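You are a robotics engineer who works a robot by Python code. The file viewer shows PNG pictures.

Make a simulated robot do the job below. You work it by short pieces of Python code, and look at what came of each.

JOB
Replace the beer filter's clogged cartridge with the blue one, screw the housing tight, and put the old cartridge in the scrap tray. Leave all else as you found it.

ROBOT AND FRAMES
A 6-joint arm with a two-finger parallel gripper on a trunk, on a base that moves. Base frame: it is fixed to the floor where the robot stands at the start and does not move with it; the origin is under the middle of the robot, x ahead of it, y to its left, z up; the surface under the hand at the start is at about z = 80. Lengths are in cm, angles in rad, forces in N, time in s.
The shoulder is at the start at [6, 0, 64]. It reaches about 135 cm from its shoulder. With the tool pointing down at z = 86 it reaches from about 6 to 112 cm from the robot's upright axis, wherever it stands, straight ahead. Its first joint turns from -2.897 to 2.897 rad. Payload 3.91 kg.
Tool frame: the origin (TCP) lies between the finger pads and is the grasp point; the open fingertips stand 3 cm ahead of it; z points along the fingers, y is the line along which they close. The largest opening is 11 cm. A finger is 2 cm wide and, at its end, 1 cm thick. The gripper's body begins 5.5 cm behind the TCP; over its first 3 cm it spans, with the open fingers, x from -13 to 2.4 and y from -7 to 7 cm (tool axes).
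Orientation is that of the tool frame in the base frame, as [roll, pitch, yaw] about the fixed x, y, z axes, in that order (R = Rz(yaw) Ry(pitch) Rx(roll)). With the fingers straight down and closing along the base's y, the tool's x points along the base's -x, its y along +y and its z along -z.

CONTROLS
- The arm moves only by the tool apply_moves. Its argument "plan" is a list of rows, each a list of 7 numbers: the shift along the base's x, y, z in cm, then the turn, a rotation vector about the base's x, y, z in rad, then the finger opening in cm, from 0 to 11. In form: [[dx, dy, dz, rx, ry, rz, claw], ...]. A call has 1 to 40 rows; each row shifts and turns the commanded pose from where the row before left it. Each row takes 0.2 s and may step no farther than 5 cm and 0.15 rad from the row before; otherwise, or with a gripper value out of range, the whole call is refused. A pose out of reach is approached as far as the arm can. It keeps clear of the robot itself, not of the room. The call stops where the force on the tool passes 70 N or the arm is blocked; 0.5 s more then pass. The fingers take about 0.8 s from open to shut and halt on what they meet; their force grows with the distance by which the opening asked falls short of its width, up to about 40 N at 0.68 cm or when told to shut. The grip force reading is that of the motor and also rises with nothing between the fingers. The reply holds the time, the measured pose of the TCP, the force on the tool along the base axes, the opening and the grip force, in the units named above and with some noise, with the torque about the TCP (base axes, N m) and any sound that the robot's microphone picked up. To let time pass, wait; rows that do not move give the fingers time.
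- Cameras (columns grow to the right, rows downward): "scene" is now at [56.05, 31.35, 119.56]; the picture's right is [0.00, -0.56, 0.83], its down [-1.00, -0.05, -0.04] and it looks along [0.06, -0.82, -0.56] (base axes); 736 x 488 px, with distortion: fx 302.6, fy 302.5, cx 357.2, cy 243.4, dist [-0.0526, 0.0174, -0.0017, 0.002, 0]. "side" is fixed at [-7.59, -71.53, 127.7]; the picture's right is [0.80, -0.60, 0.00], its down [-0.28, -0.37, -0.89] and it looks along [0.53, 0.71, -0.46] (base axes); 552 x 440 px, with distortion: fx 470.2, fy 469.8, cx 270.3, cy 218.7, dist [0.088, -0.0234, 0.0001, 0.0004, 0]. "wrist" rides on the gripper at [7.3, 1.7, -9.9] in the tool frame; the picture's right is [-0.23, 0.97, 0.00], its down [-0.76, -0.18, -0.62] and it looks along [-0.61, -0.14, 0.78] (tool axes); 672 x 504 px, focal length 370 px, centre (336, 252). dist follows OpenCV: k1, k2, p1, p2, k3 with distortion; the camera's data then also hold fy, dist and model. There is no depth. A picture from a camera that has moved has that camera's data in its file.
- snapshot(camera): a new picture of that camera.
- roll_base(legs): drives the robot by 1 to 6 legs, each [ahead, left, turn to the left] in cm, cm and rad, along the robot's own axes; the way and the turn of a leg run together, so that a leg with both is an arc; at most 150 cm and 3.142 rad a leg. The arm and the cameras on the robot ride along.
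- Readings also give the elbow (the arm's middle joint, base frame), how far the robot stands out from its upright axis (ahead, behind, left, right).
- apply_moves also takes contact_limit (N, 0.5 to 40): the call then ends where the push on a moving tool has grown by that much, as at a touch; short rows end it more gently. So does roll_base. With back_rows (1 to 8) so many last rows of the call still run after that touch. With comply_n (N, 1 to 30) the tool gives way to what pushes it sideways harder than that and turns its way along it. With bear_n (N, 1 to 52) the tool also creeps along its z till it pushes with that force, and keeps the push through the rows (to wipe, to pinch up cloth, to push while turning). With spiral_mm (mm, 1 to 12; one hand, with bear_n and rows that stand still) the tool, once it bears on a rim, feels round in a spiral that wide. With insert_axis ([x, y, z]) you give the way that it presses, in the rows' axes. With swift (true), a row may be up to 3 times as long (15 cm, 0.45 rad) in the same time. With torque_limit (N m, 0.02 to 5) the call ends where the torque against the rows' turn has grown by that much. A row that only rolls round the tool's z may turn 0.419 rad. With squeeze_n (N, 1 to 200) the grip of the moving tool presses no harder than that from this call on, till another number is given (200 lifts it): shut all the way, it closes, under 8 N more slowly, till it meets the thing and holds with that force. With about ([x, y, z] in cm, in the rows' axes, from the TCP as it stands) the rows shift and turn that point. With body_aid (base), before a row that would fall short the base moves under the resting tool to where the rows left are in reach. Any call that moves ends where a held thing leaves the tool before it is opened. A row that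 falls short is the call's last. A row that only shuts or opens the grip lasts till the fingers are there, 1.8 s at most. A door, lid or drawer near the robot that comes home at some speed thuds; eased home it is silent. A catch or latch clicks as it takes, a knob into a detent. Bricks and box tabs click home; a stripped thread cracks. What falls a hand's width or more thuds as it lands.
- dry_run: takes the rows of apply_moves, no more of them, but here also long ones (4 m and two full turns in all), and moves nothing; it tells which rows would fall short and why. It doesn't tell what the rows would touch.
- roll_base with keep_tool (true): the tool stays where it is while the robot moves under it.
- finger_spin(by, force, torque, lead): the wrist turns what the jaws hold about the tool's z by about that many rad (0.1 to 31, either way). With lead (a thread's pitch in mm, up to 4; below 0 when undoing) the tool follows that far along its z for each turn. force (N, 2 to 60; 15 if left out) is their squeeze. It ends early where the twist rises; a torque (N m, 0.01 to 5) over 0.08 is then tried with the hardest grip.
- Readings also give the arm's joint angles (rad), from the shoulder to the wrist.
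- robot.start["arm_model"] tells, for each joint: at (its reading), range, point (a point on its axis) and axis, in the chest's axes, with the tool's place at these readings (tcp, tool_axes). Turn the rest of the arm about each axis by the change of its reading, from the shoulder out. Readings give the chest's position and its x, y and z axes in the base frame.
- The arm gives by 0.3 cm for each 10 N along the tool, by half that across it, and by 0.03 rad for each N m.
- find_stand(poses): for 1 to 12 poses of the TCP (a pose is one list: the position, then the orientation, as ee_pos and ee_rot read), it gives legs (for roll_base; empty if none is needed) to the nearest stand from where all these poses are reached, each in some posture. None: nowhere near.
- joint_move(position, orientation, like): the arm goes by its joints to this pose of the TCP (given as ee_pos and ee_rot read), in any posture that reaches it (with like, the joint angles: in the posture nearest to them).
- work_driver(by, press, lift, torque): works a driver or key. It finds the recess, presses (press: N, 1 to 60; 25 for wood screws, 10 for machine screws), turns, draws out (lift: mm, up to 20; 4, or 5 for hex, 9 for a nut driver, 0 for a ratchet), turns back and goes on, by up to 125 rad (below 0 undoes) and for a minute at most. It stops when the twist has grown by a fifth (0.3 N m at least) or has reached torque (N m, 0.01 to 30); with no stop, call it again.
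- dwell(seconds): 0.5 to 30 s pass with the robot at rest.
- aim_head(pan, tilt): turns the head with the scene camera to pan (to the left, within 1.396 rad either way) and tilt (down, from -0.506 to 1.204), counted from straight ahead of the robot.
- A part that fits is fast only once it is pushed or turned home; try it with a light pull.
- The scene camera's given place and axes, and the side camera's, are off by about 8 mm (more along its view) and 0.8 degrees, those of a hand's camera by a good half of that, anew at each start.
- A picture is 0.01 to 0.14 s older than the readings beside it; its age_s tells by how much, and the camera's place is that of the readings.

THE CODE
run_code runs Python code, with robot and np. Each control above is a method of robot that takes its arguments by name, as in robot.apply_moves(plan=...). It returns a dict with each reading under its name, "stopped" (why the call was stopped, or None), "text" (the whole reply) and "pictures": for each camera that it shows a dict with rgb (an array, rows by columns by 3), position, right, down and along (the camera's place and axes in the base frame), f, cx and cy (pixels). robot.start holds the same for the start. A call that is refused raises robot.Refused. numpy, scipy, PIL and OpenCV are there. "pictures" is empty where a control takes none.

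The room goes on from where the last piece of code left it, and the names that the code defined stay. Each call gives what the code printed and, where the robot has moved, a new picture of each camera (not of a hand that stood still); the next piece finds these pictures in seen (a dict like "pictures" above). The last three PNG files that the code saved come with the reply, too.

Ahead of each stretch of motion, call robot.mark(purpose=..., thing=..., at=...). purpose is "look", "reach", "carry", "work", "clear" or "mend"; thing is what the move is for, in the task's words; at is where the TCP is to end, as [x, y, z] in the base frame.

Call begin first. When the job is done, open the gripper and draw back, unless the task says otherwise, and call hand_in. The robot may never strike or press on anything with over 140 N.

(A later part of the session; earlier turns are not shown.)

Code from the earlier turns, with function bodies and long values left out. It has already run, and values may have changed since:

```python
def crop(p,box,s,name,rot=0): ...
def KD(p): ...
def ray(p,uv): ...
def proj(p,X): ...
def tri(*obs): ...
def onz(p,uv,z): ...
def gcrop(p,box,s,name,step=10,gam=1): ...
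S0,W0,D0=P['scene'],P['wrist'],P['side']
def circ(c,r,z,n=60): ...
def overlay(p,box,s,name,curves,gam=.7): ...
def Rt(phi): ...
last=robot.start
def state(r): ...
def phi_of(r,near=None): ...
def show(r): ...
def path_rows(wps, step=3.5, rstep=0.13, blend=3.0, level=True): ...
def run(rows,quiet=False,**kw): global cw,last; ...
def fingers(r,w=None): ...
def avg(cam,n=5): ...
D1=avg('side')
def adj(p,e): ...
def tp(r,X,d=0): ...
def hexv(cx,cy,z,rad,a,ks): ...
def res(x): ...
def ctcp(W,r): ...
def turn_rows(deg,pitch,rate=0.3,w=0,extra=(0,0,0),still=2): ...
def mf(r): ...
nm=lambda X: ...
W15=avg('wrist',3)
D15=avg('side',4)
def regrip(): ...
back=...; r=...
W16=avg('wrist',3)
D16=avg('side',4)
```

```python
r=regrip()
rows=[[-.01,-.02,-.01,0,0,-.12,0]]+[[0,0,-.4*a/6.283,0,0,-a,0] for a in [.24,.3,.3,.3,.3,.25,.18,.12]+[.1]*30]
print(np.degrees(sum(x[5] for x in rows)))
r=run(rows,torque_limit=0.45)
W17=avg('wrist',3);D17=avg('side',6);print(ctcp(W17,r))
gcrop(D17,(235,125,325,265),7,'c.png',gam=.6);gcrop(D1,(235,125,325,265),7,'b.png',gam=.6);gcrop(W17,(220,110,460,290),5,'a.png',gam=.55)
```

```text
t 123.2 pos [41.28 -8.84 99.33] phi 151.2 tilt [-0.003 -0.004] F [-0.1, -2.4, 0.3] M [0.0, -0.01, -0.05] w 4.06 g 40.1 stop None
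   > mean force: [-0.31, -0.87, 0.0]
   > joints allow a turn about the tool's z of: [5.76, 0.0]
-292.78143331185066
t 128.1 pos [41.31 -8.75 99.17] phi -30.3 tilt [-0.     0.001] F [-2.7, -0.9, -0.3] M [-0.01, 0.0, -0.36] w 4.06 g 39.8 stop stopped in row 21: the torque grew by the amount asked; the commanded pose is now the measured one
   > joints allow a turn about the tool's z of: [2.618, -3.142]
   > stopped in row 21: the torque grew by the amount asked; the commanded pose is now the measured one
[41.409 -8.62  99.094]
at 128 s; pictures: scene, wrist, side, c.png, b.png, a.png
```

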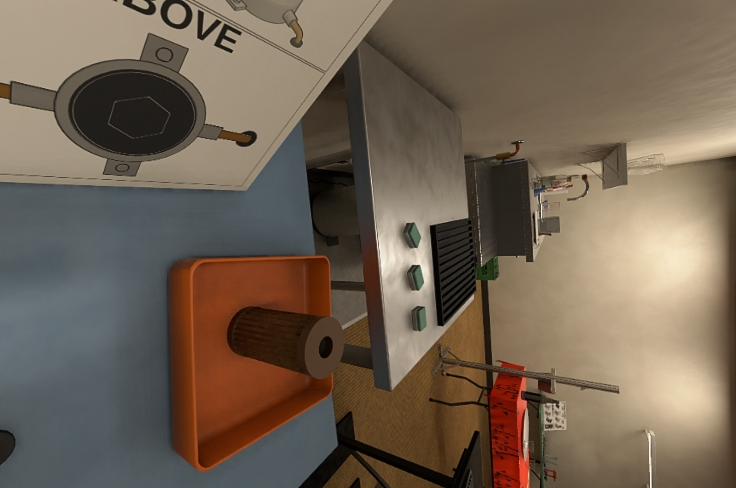

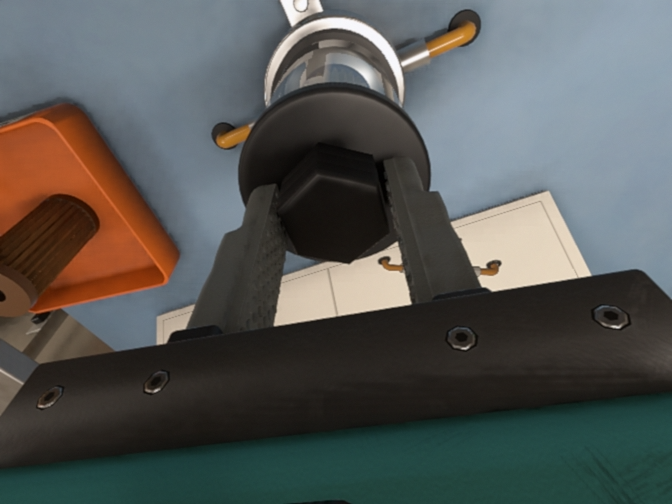

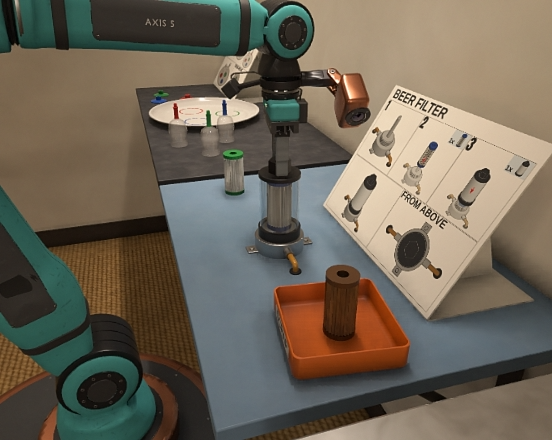

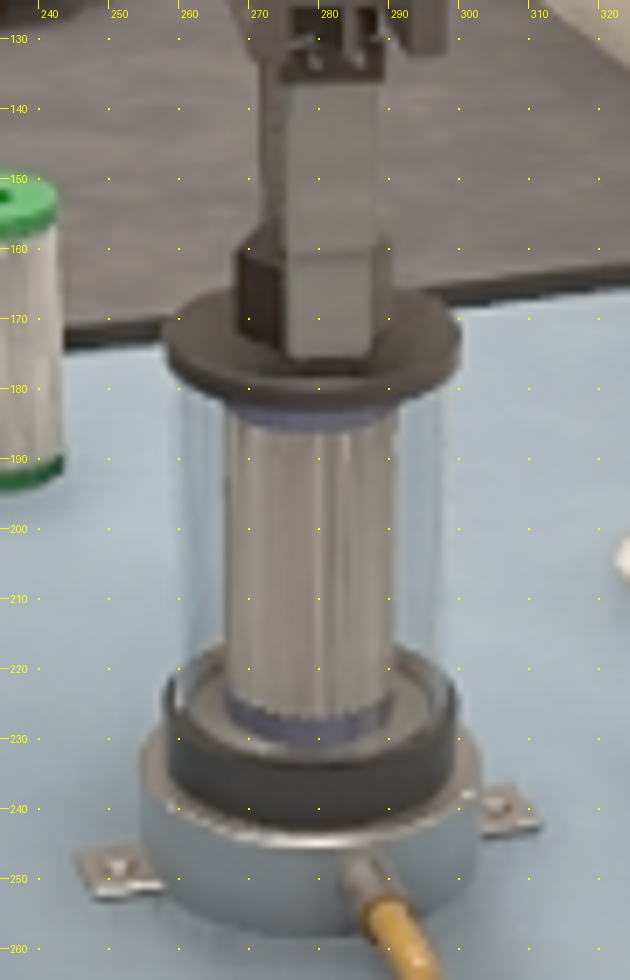

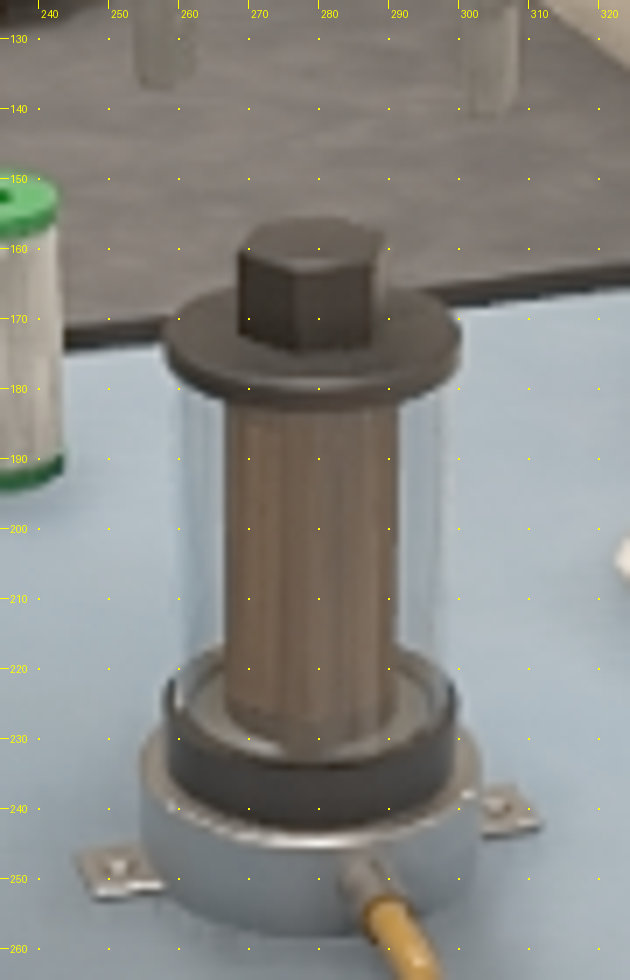

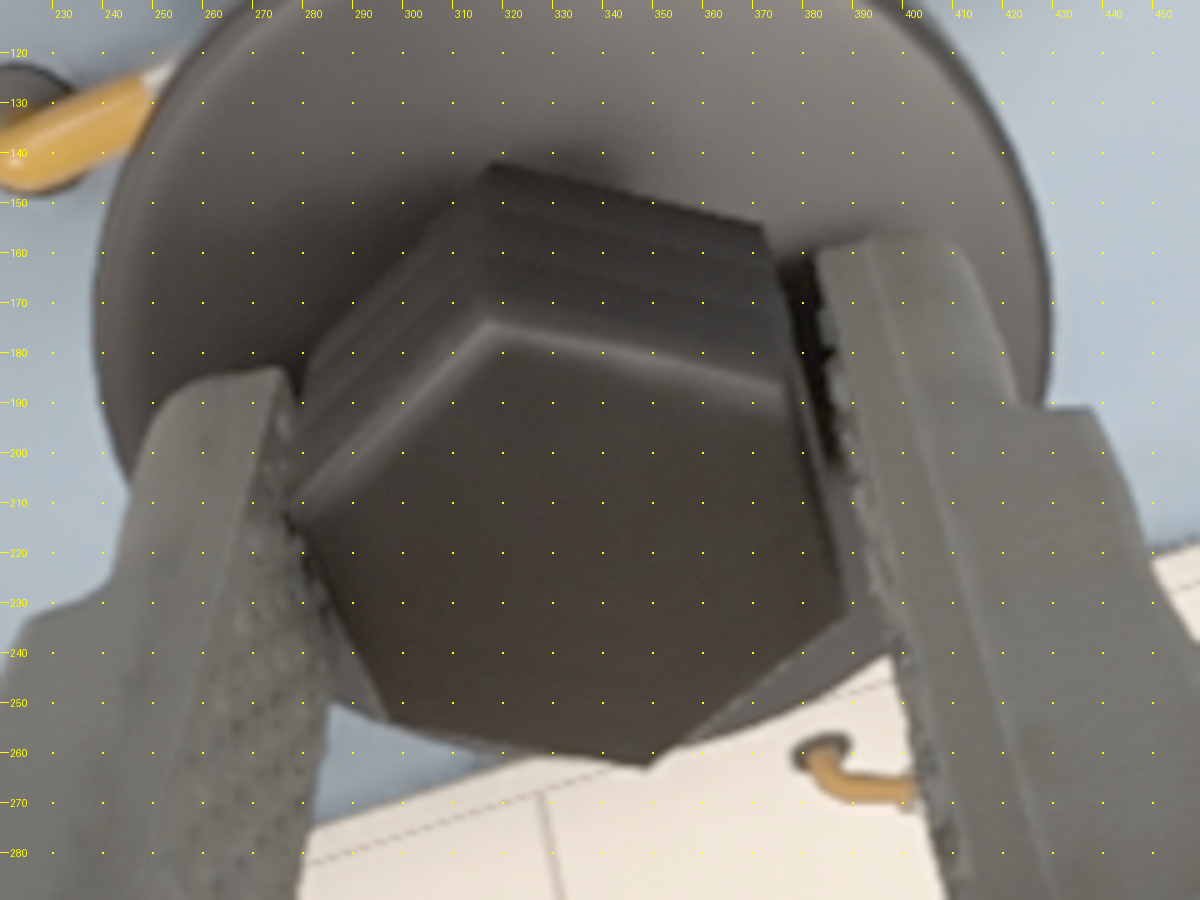

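```python
for i in range(6):
    m=last['moment'][2]
    a=float(np.clip((0.95-m)*0.035,0.015,0.045))
    r=run([[0,0,0,0,0,-a/2,0],[0,0,0,0,0,-a/2,0]])
    if r['moment'][2]>0.8 or r['stopped']: break
W18=avg('wrist',3);gcrop(W18,(220,110,460,290),5,'a.png',gam=.55)
```

```text
t 129.0 pos [41.31 -8.75 99.17] phi -30.6 tilt [0.001 0.002] F [-1.0, -1.5, -0.2] M [0.01, -0.04, 0.73] w 4.06 g 40.4 stop None
   > joints allow a turn about the tool's z of: [2.618, -3.316]
t 129.8 pos [41.32 -8.76 99.17] phi -30.9 tilt [0.002 0.001] F [-3.1, -0.7, 0.9] M [-0.02, -0.02, 0.93] w 4.07 g 40.0 stop None
   > joints allow a turn about the tool's z of: [2.618, -3.316]
at 130 s; pictures: scene, wrist, side, a.png
```

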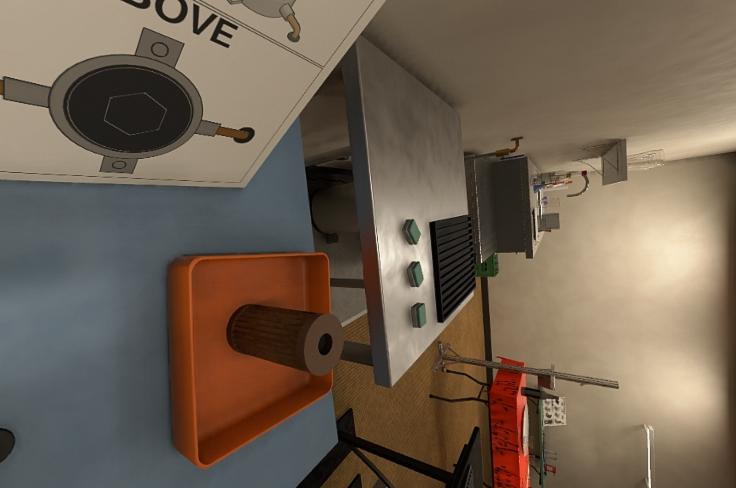

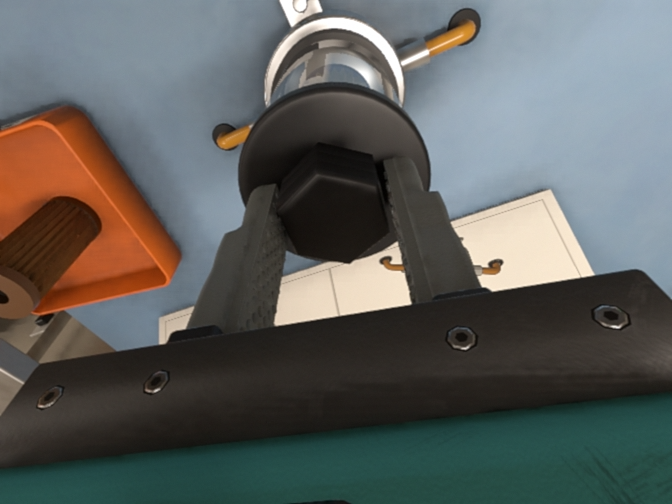

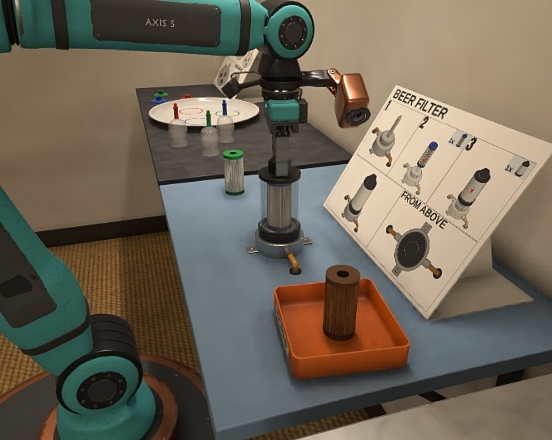

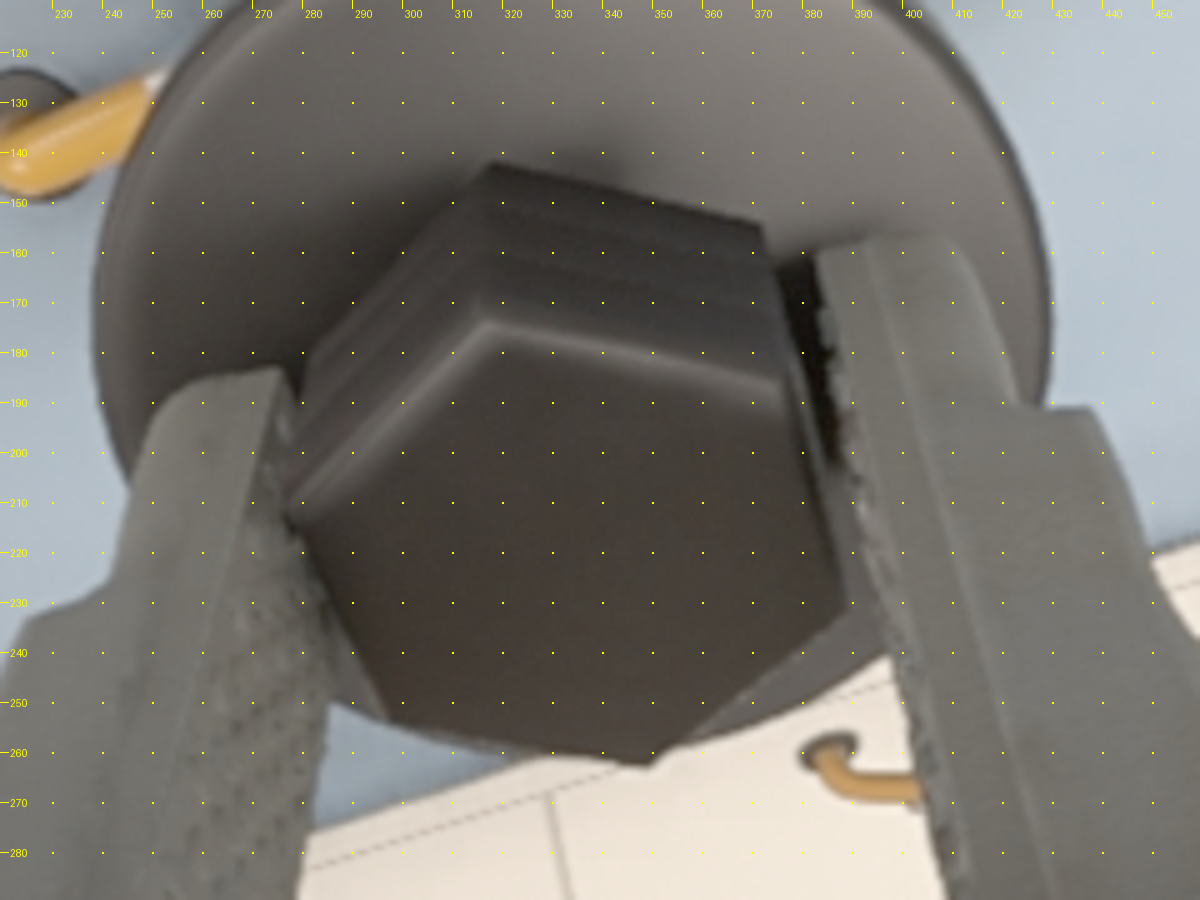

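```python
robot.mark(purpose='clear',thing='filter housing',at=[41.3,-8.75,115])
r=run([[0,0,0,0,0,0,7]],quiet=True)
r=run(path_rows([(41.3,-8.75,115,-32,9)],step=3.5))
D19=avg('side',6)
gcrop(D19,(200,70,552,400),3,'a.png',step=50,gam=.8);gcrop(D0,(200,70,552,400),3,'b.png',step=50,gam=.8);gcrop(D19,(235,125,325,265),7,'c.png',gam=.6)
```

```text
t 132.2 pos [ 41.31  -8.95 114.82] phi -32.3 tilt [-0.002  0.   ] F [0.2, 0.6, -0.3] M [0.02, 0.03, 0.02] w 8.84 g 0.0 stop None
   > joints allow a turn about the tool's z of: [2.618, -3.316]
at 132 s; pictures: scene, wrist, side, a.png, b.png, c.png
```

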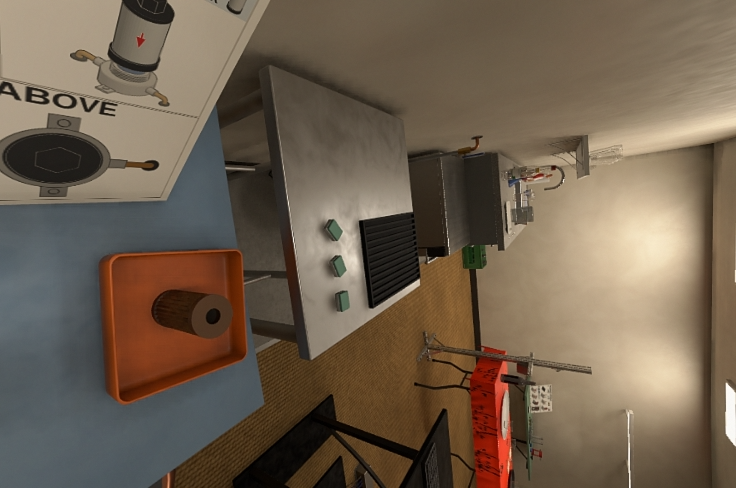

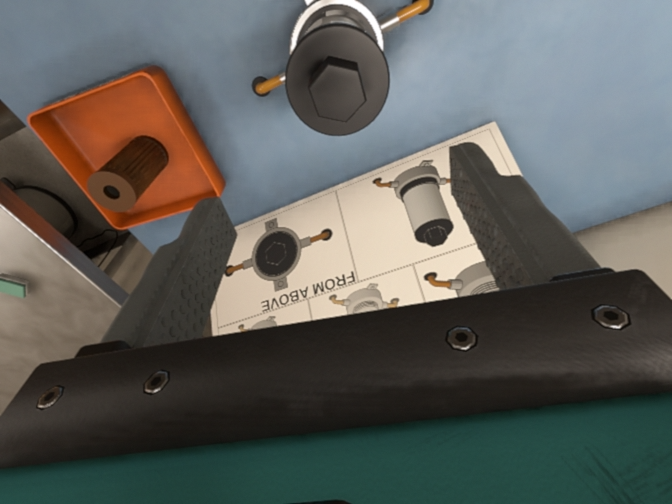

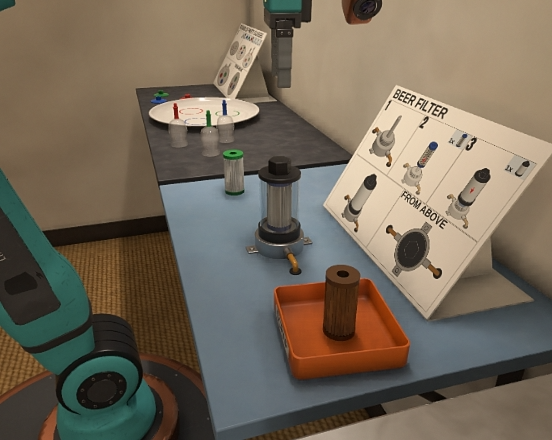

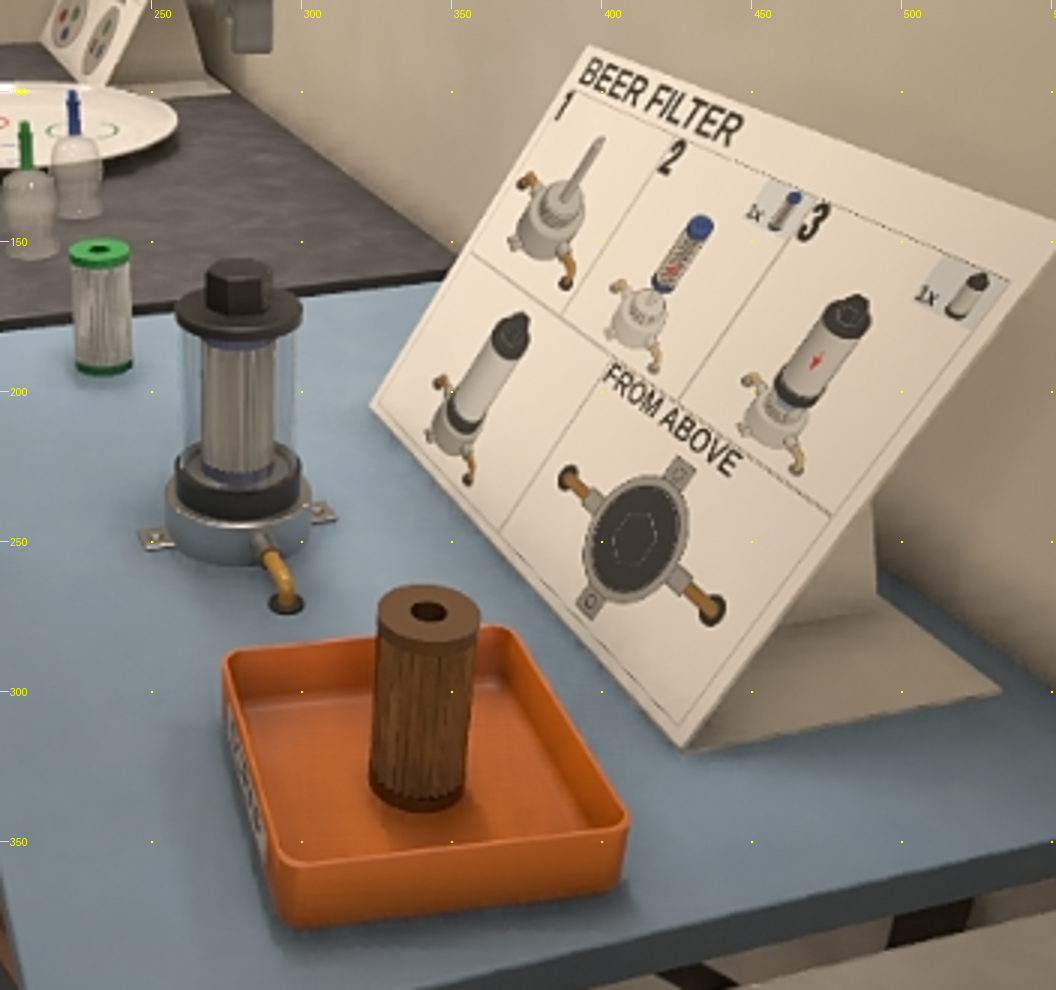

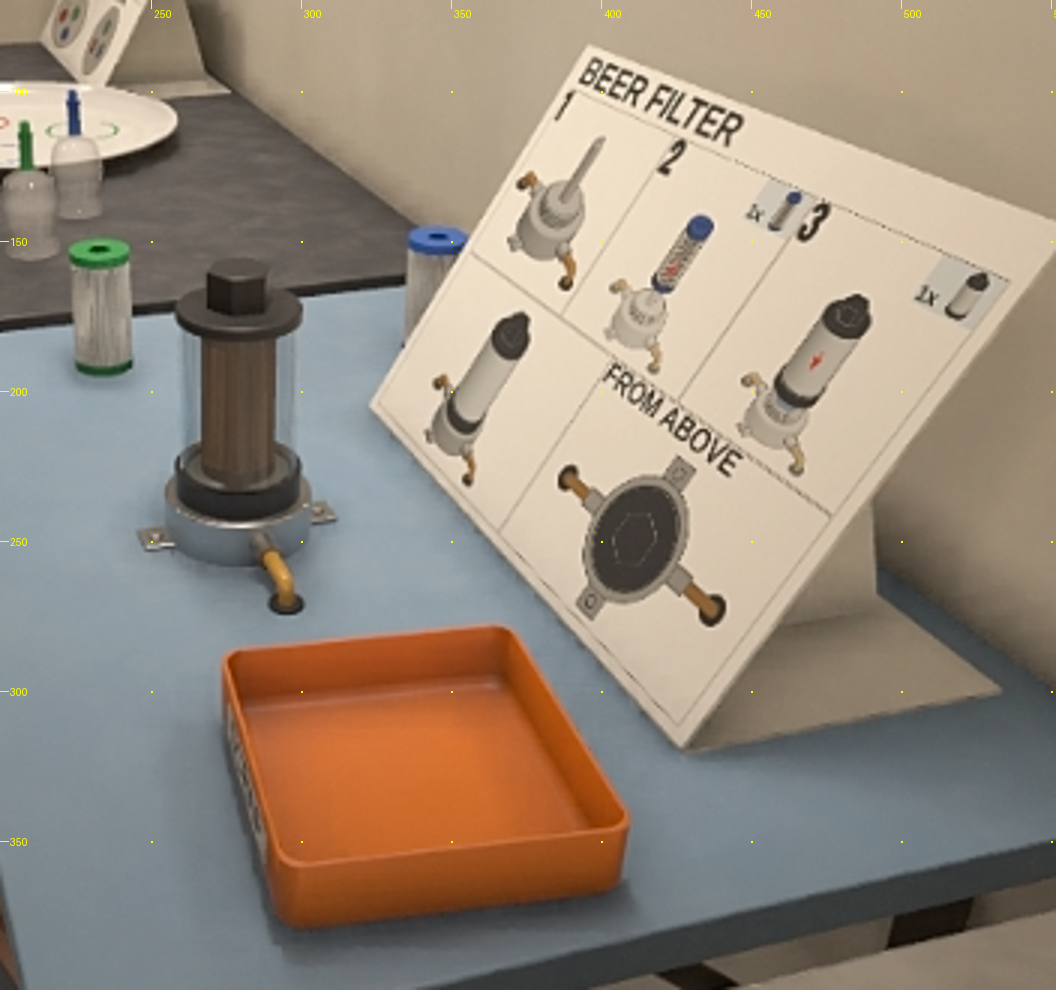

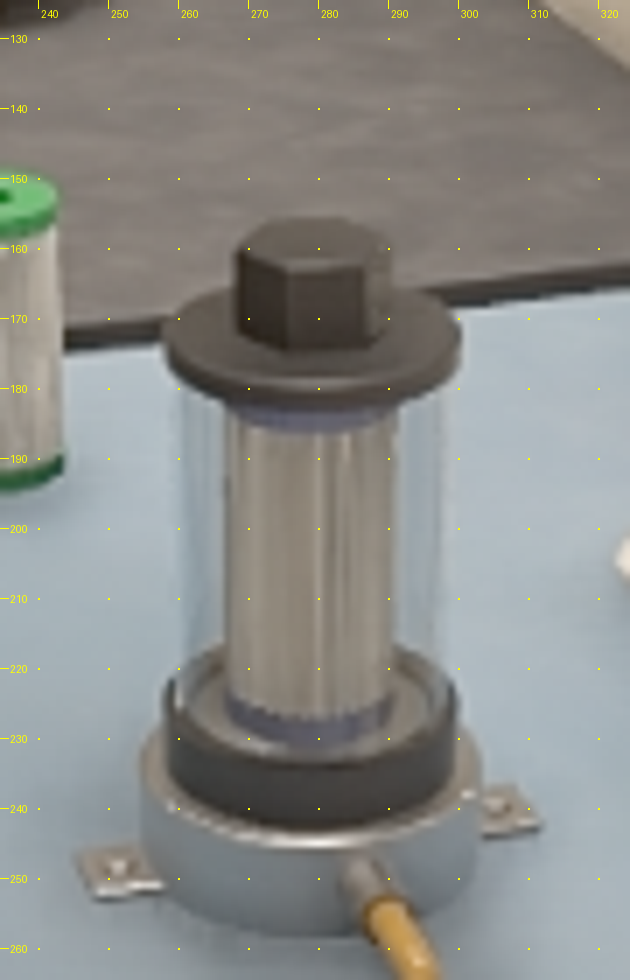

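Request:
hand_in()

```text
Handed in.
```

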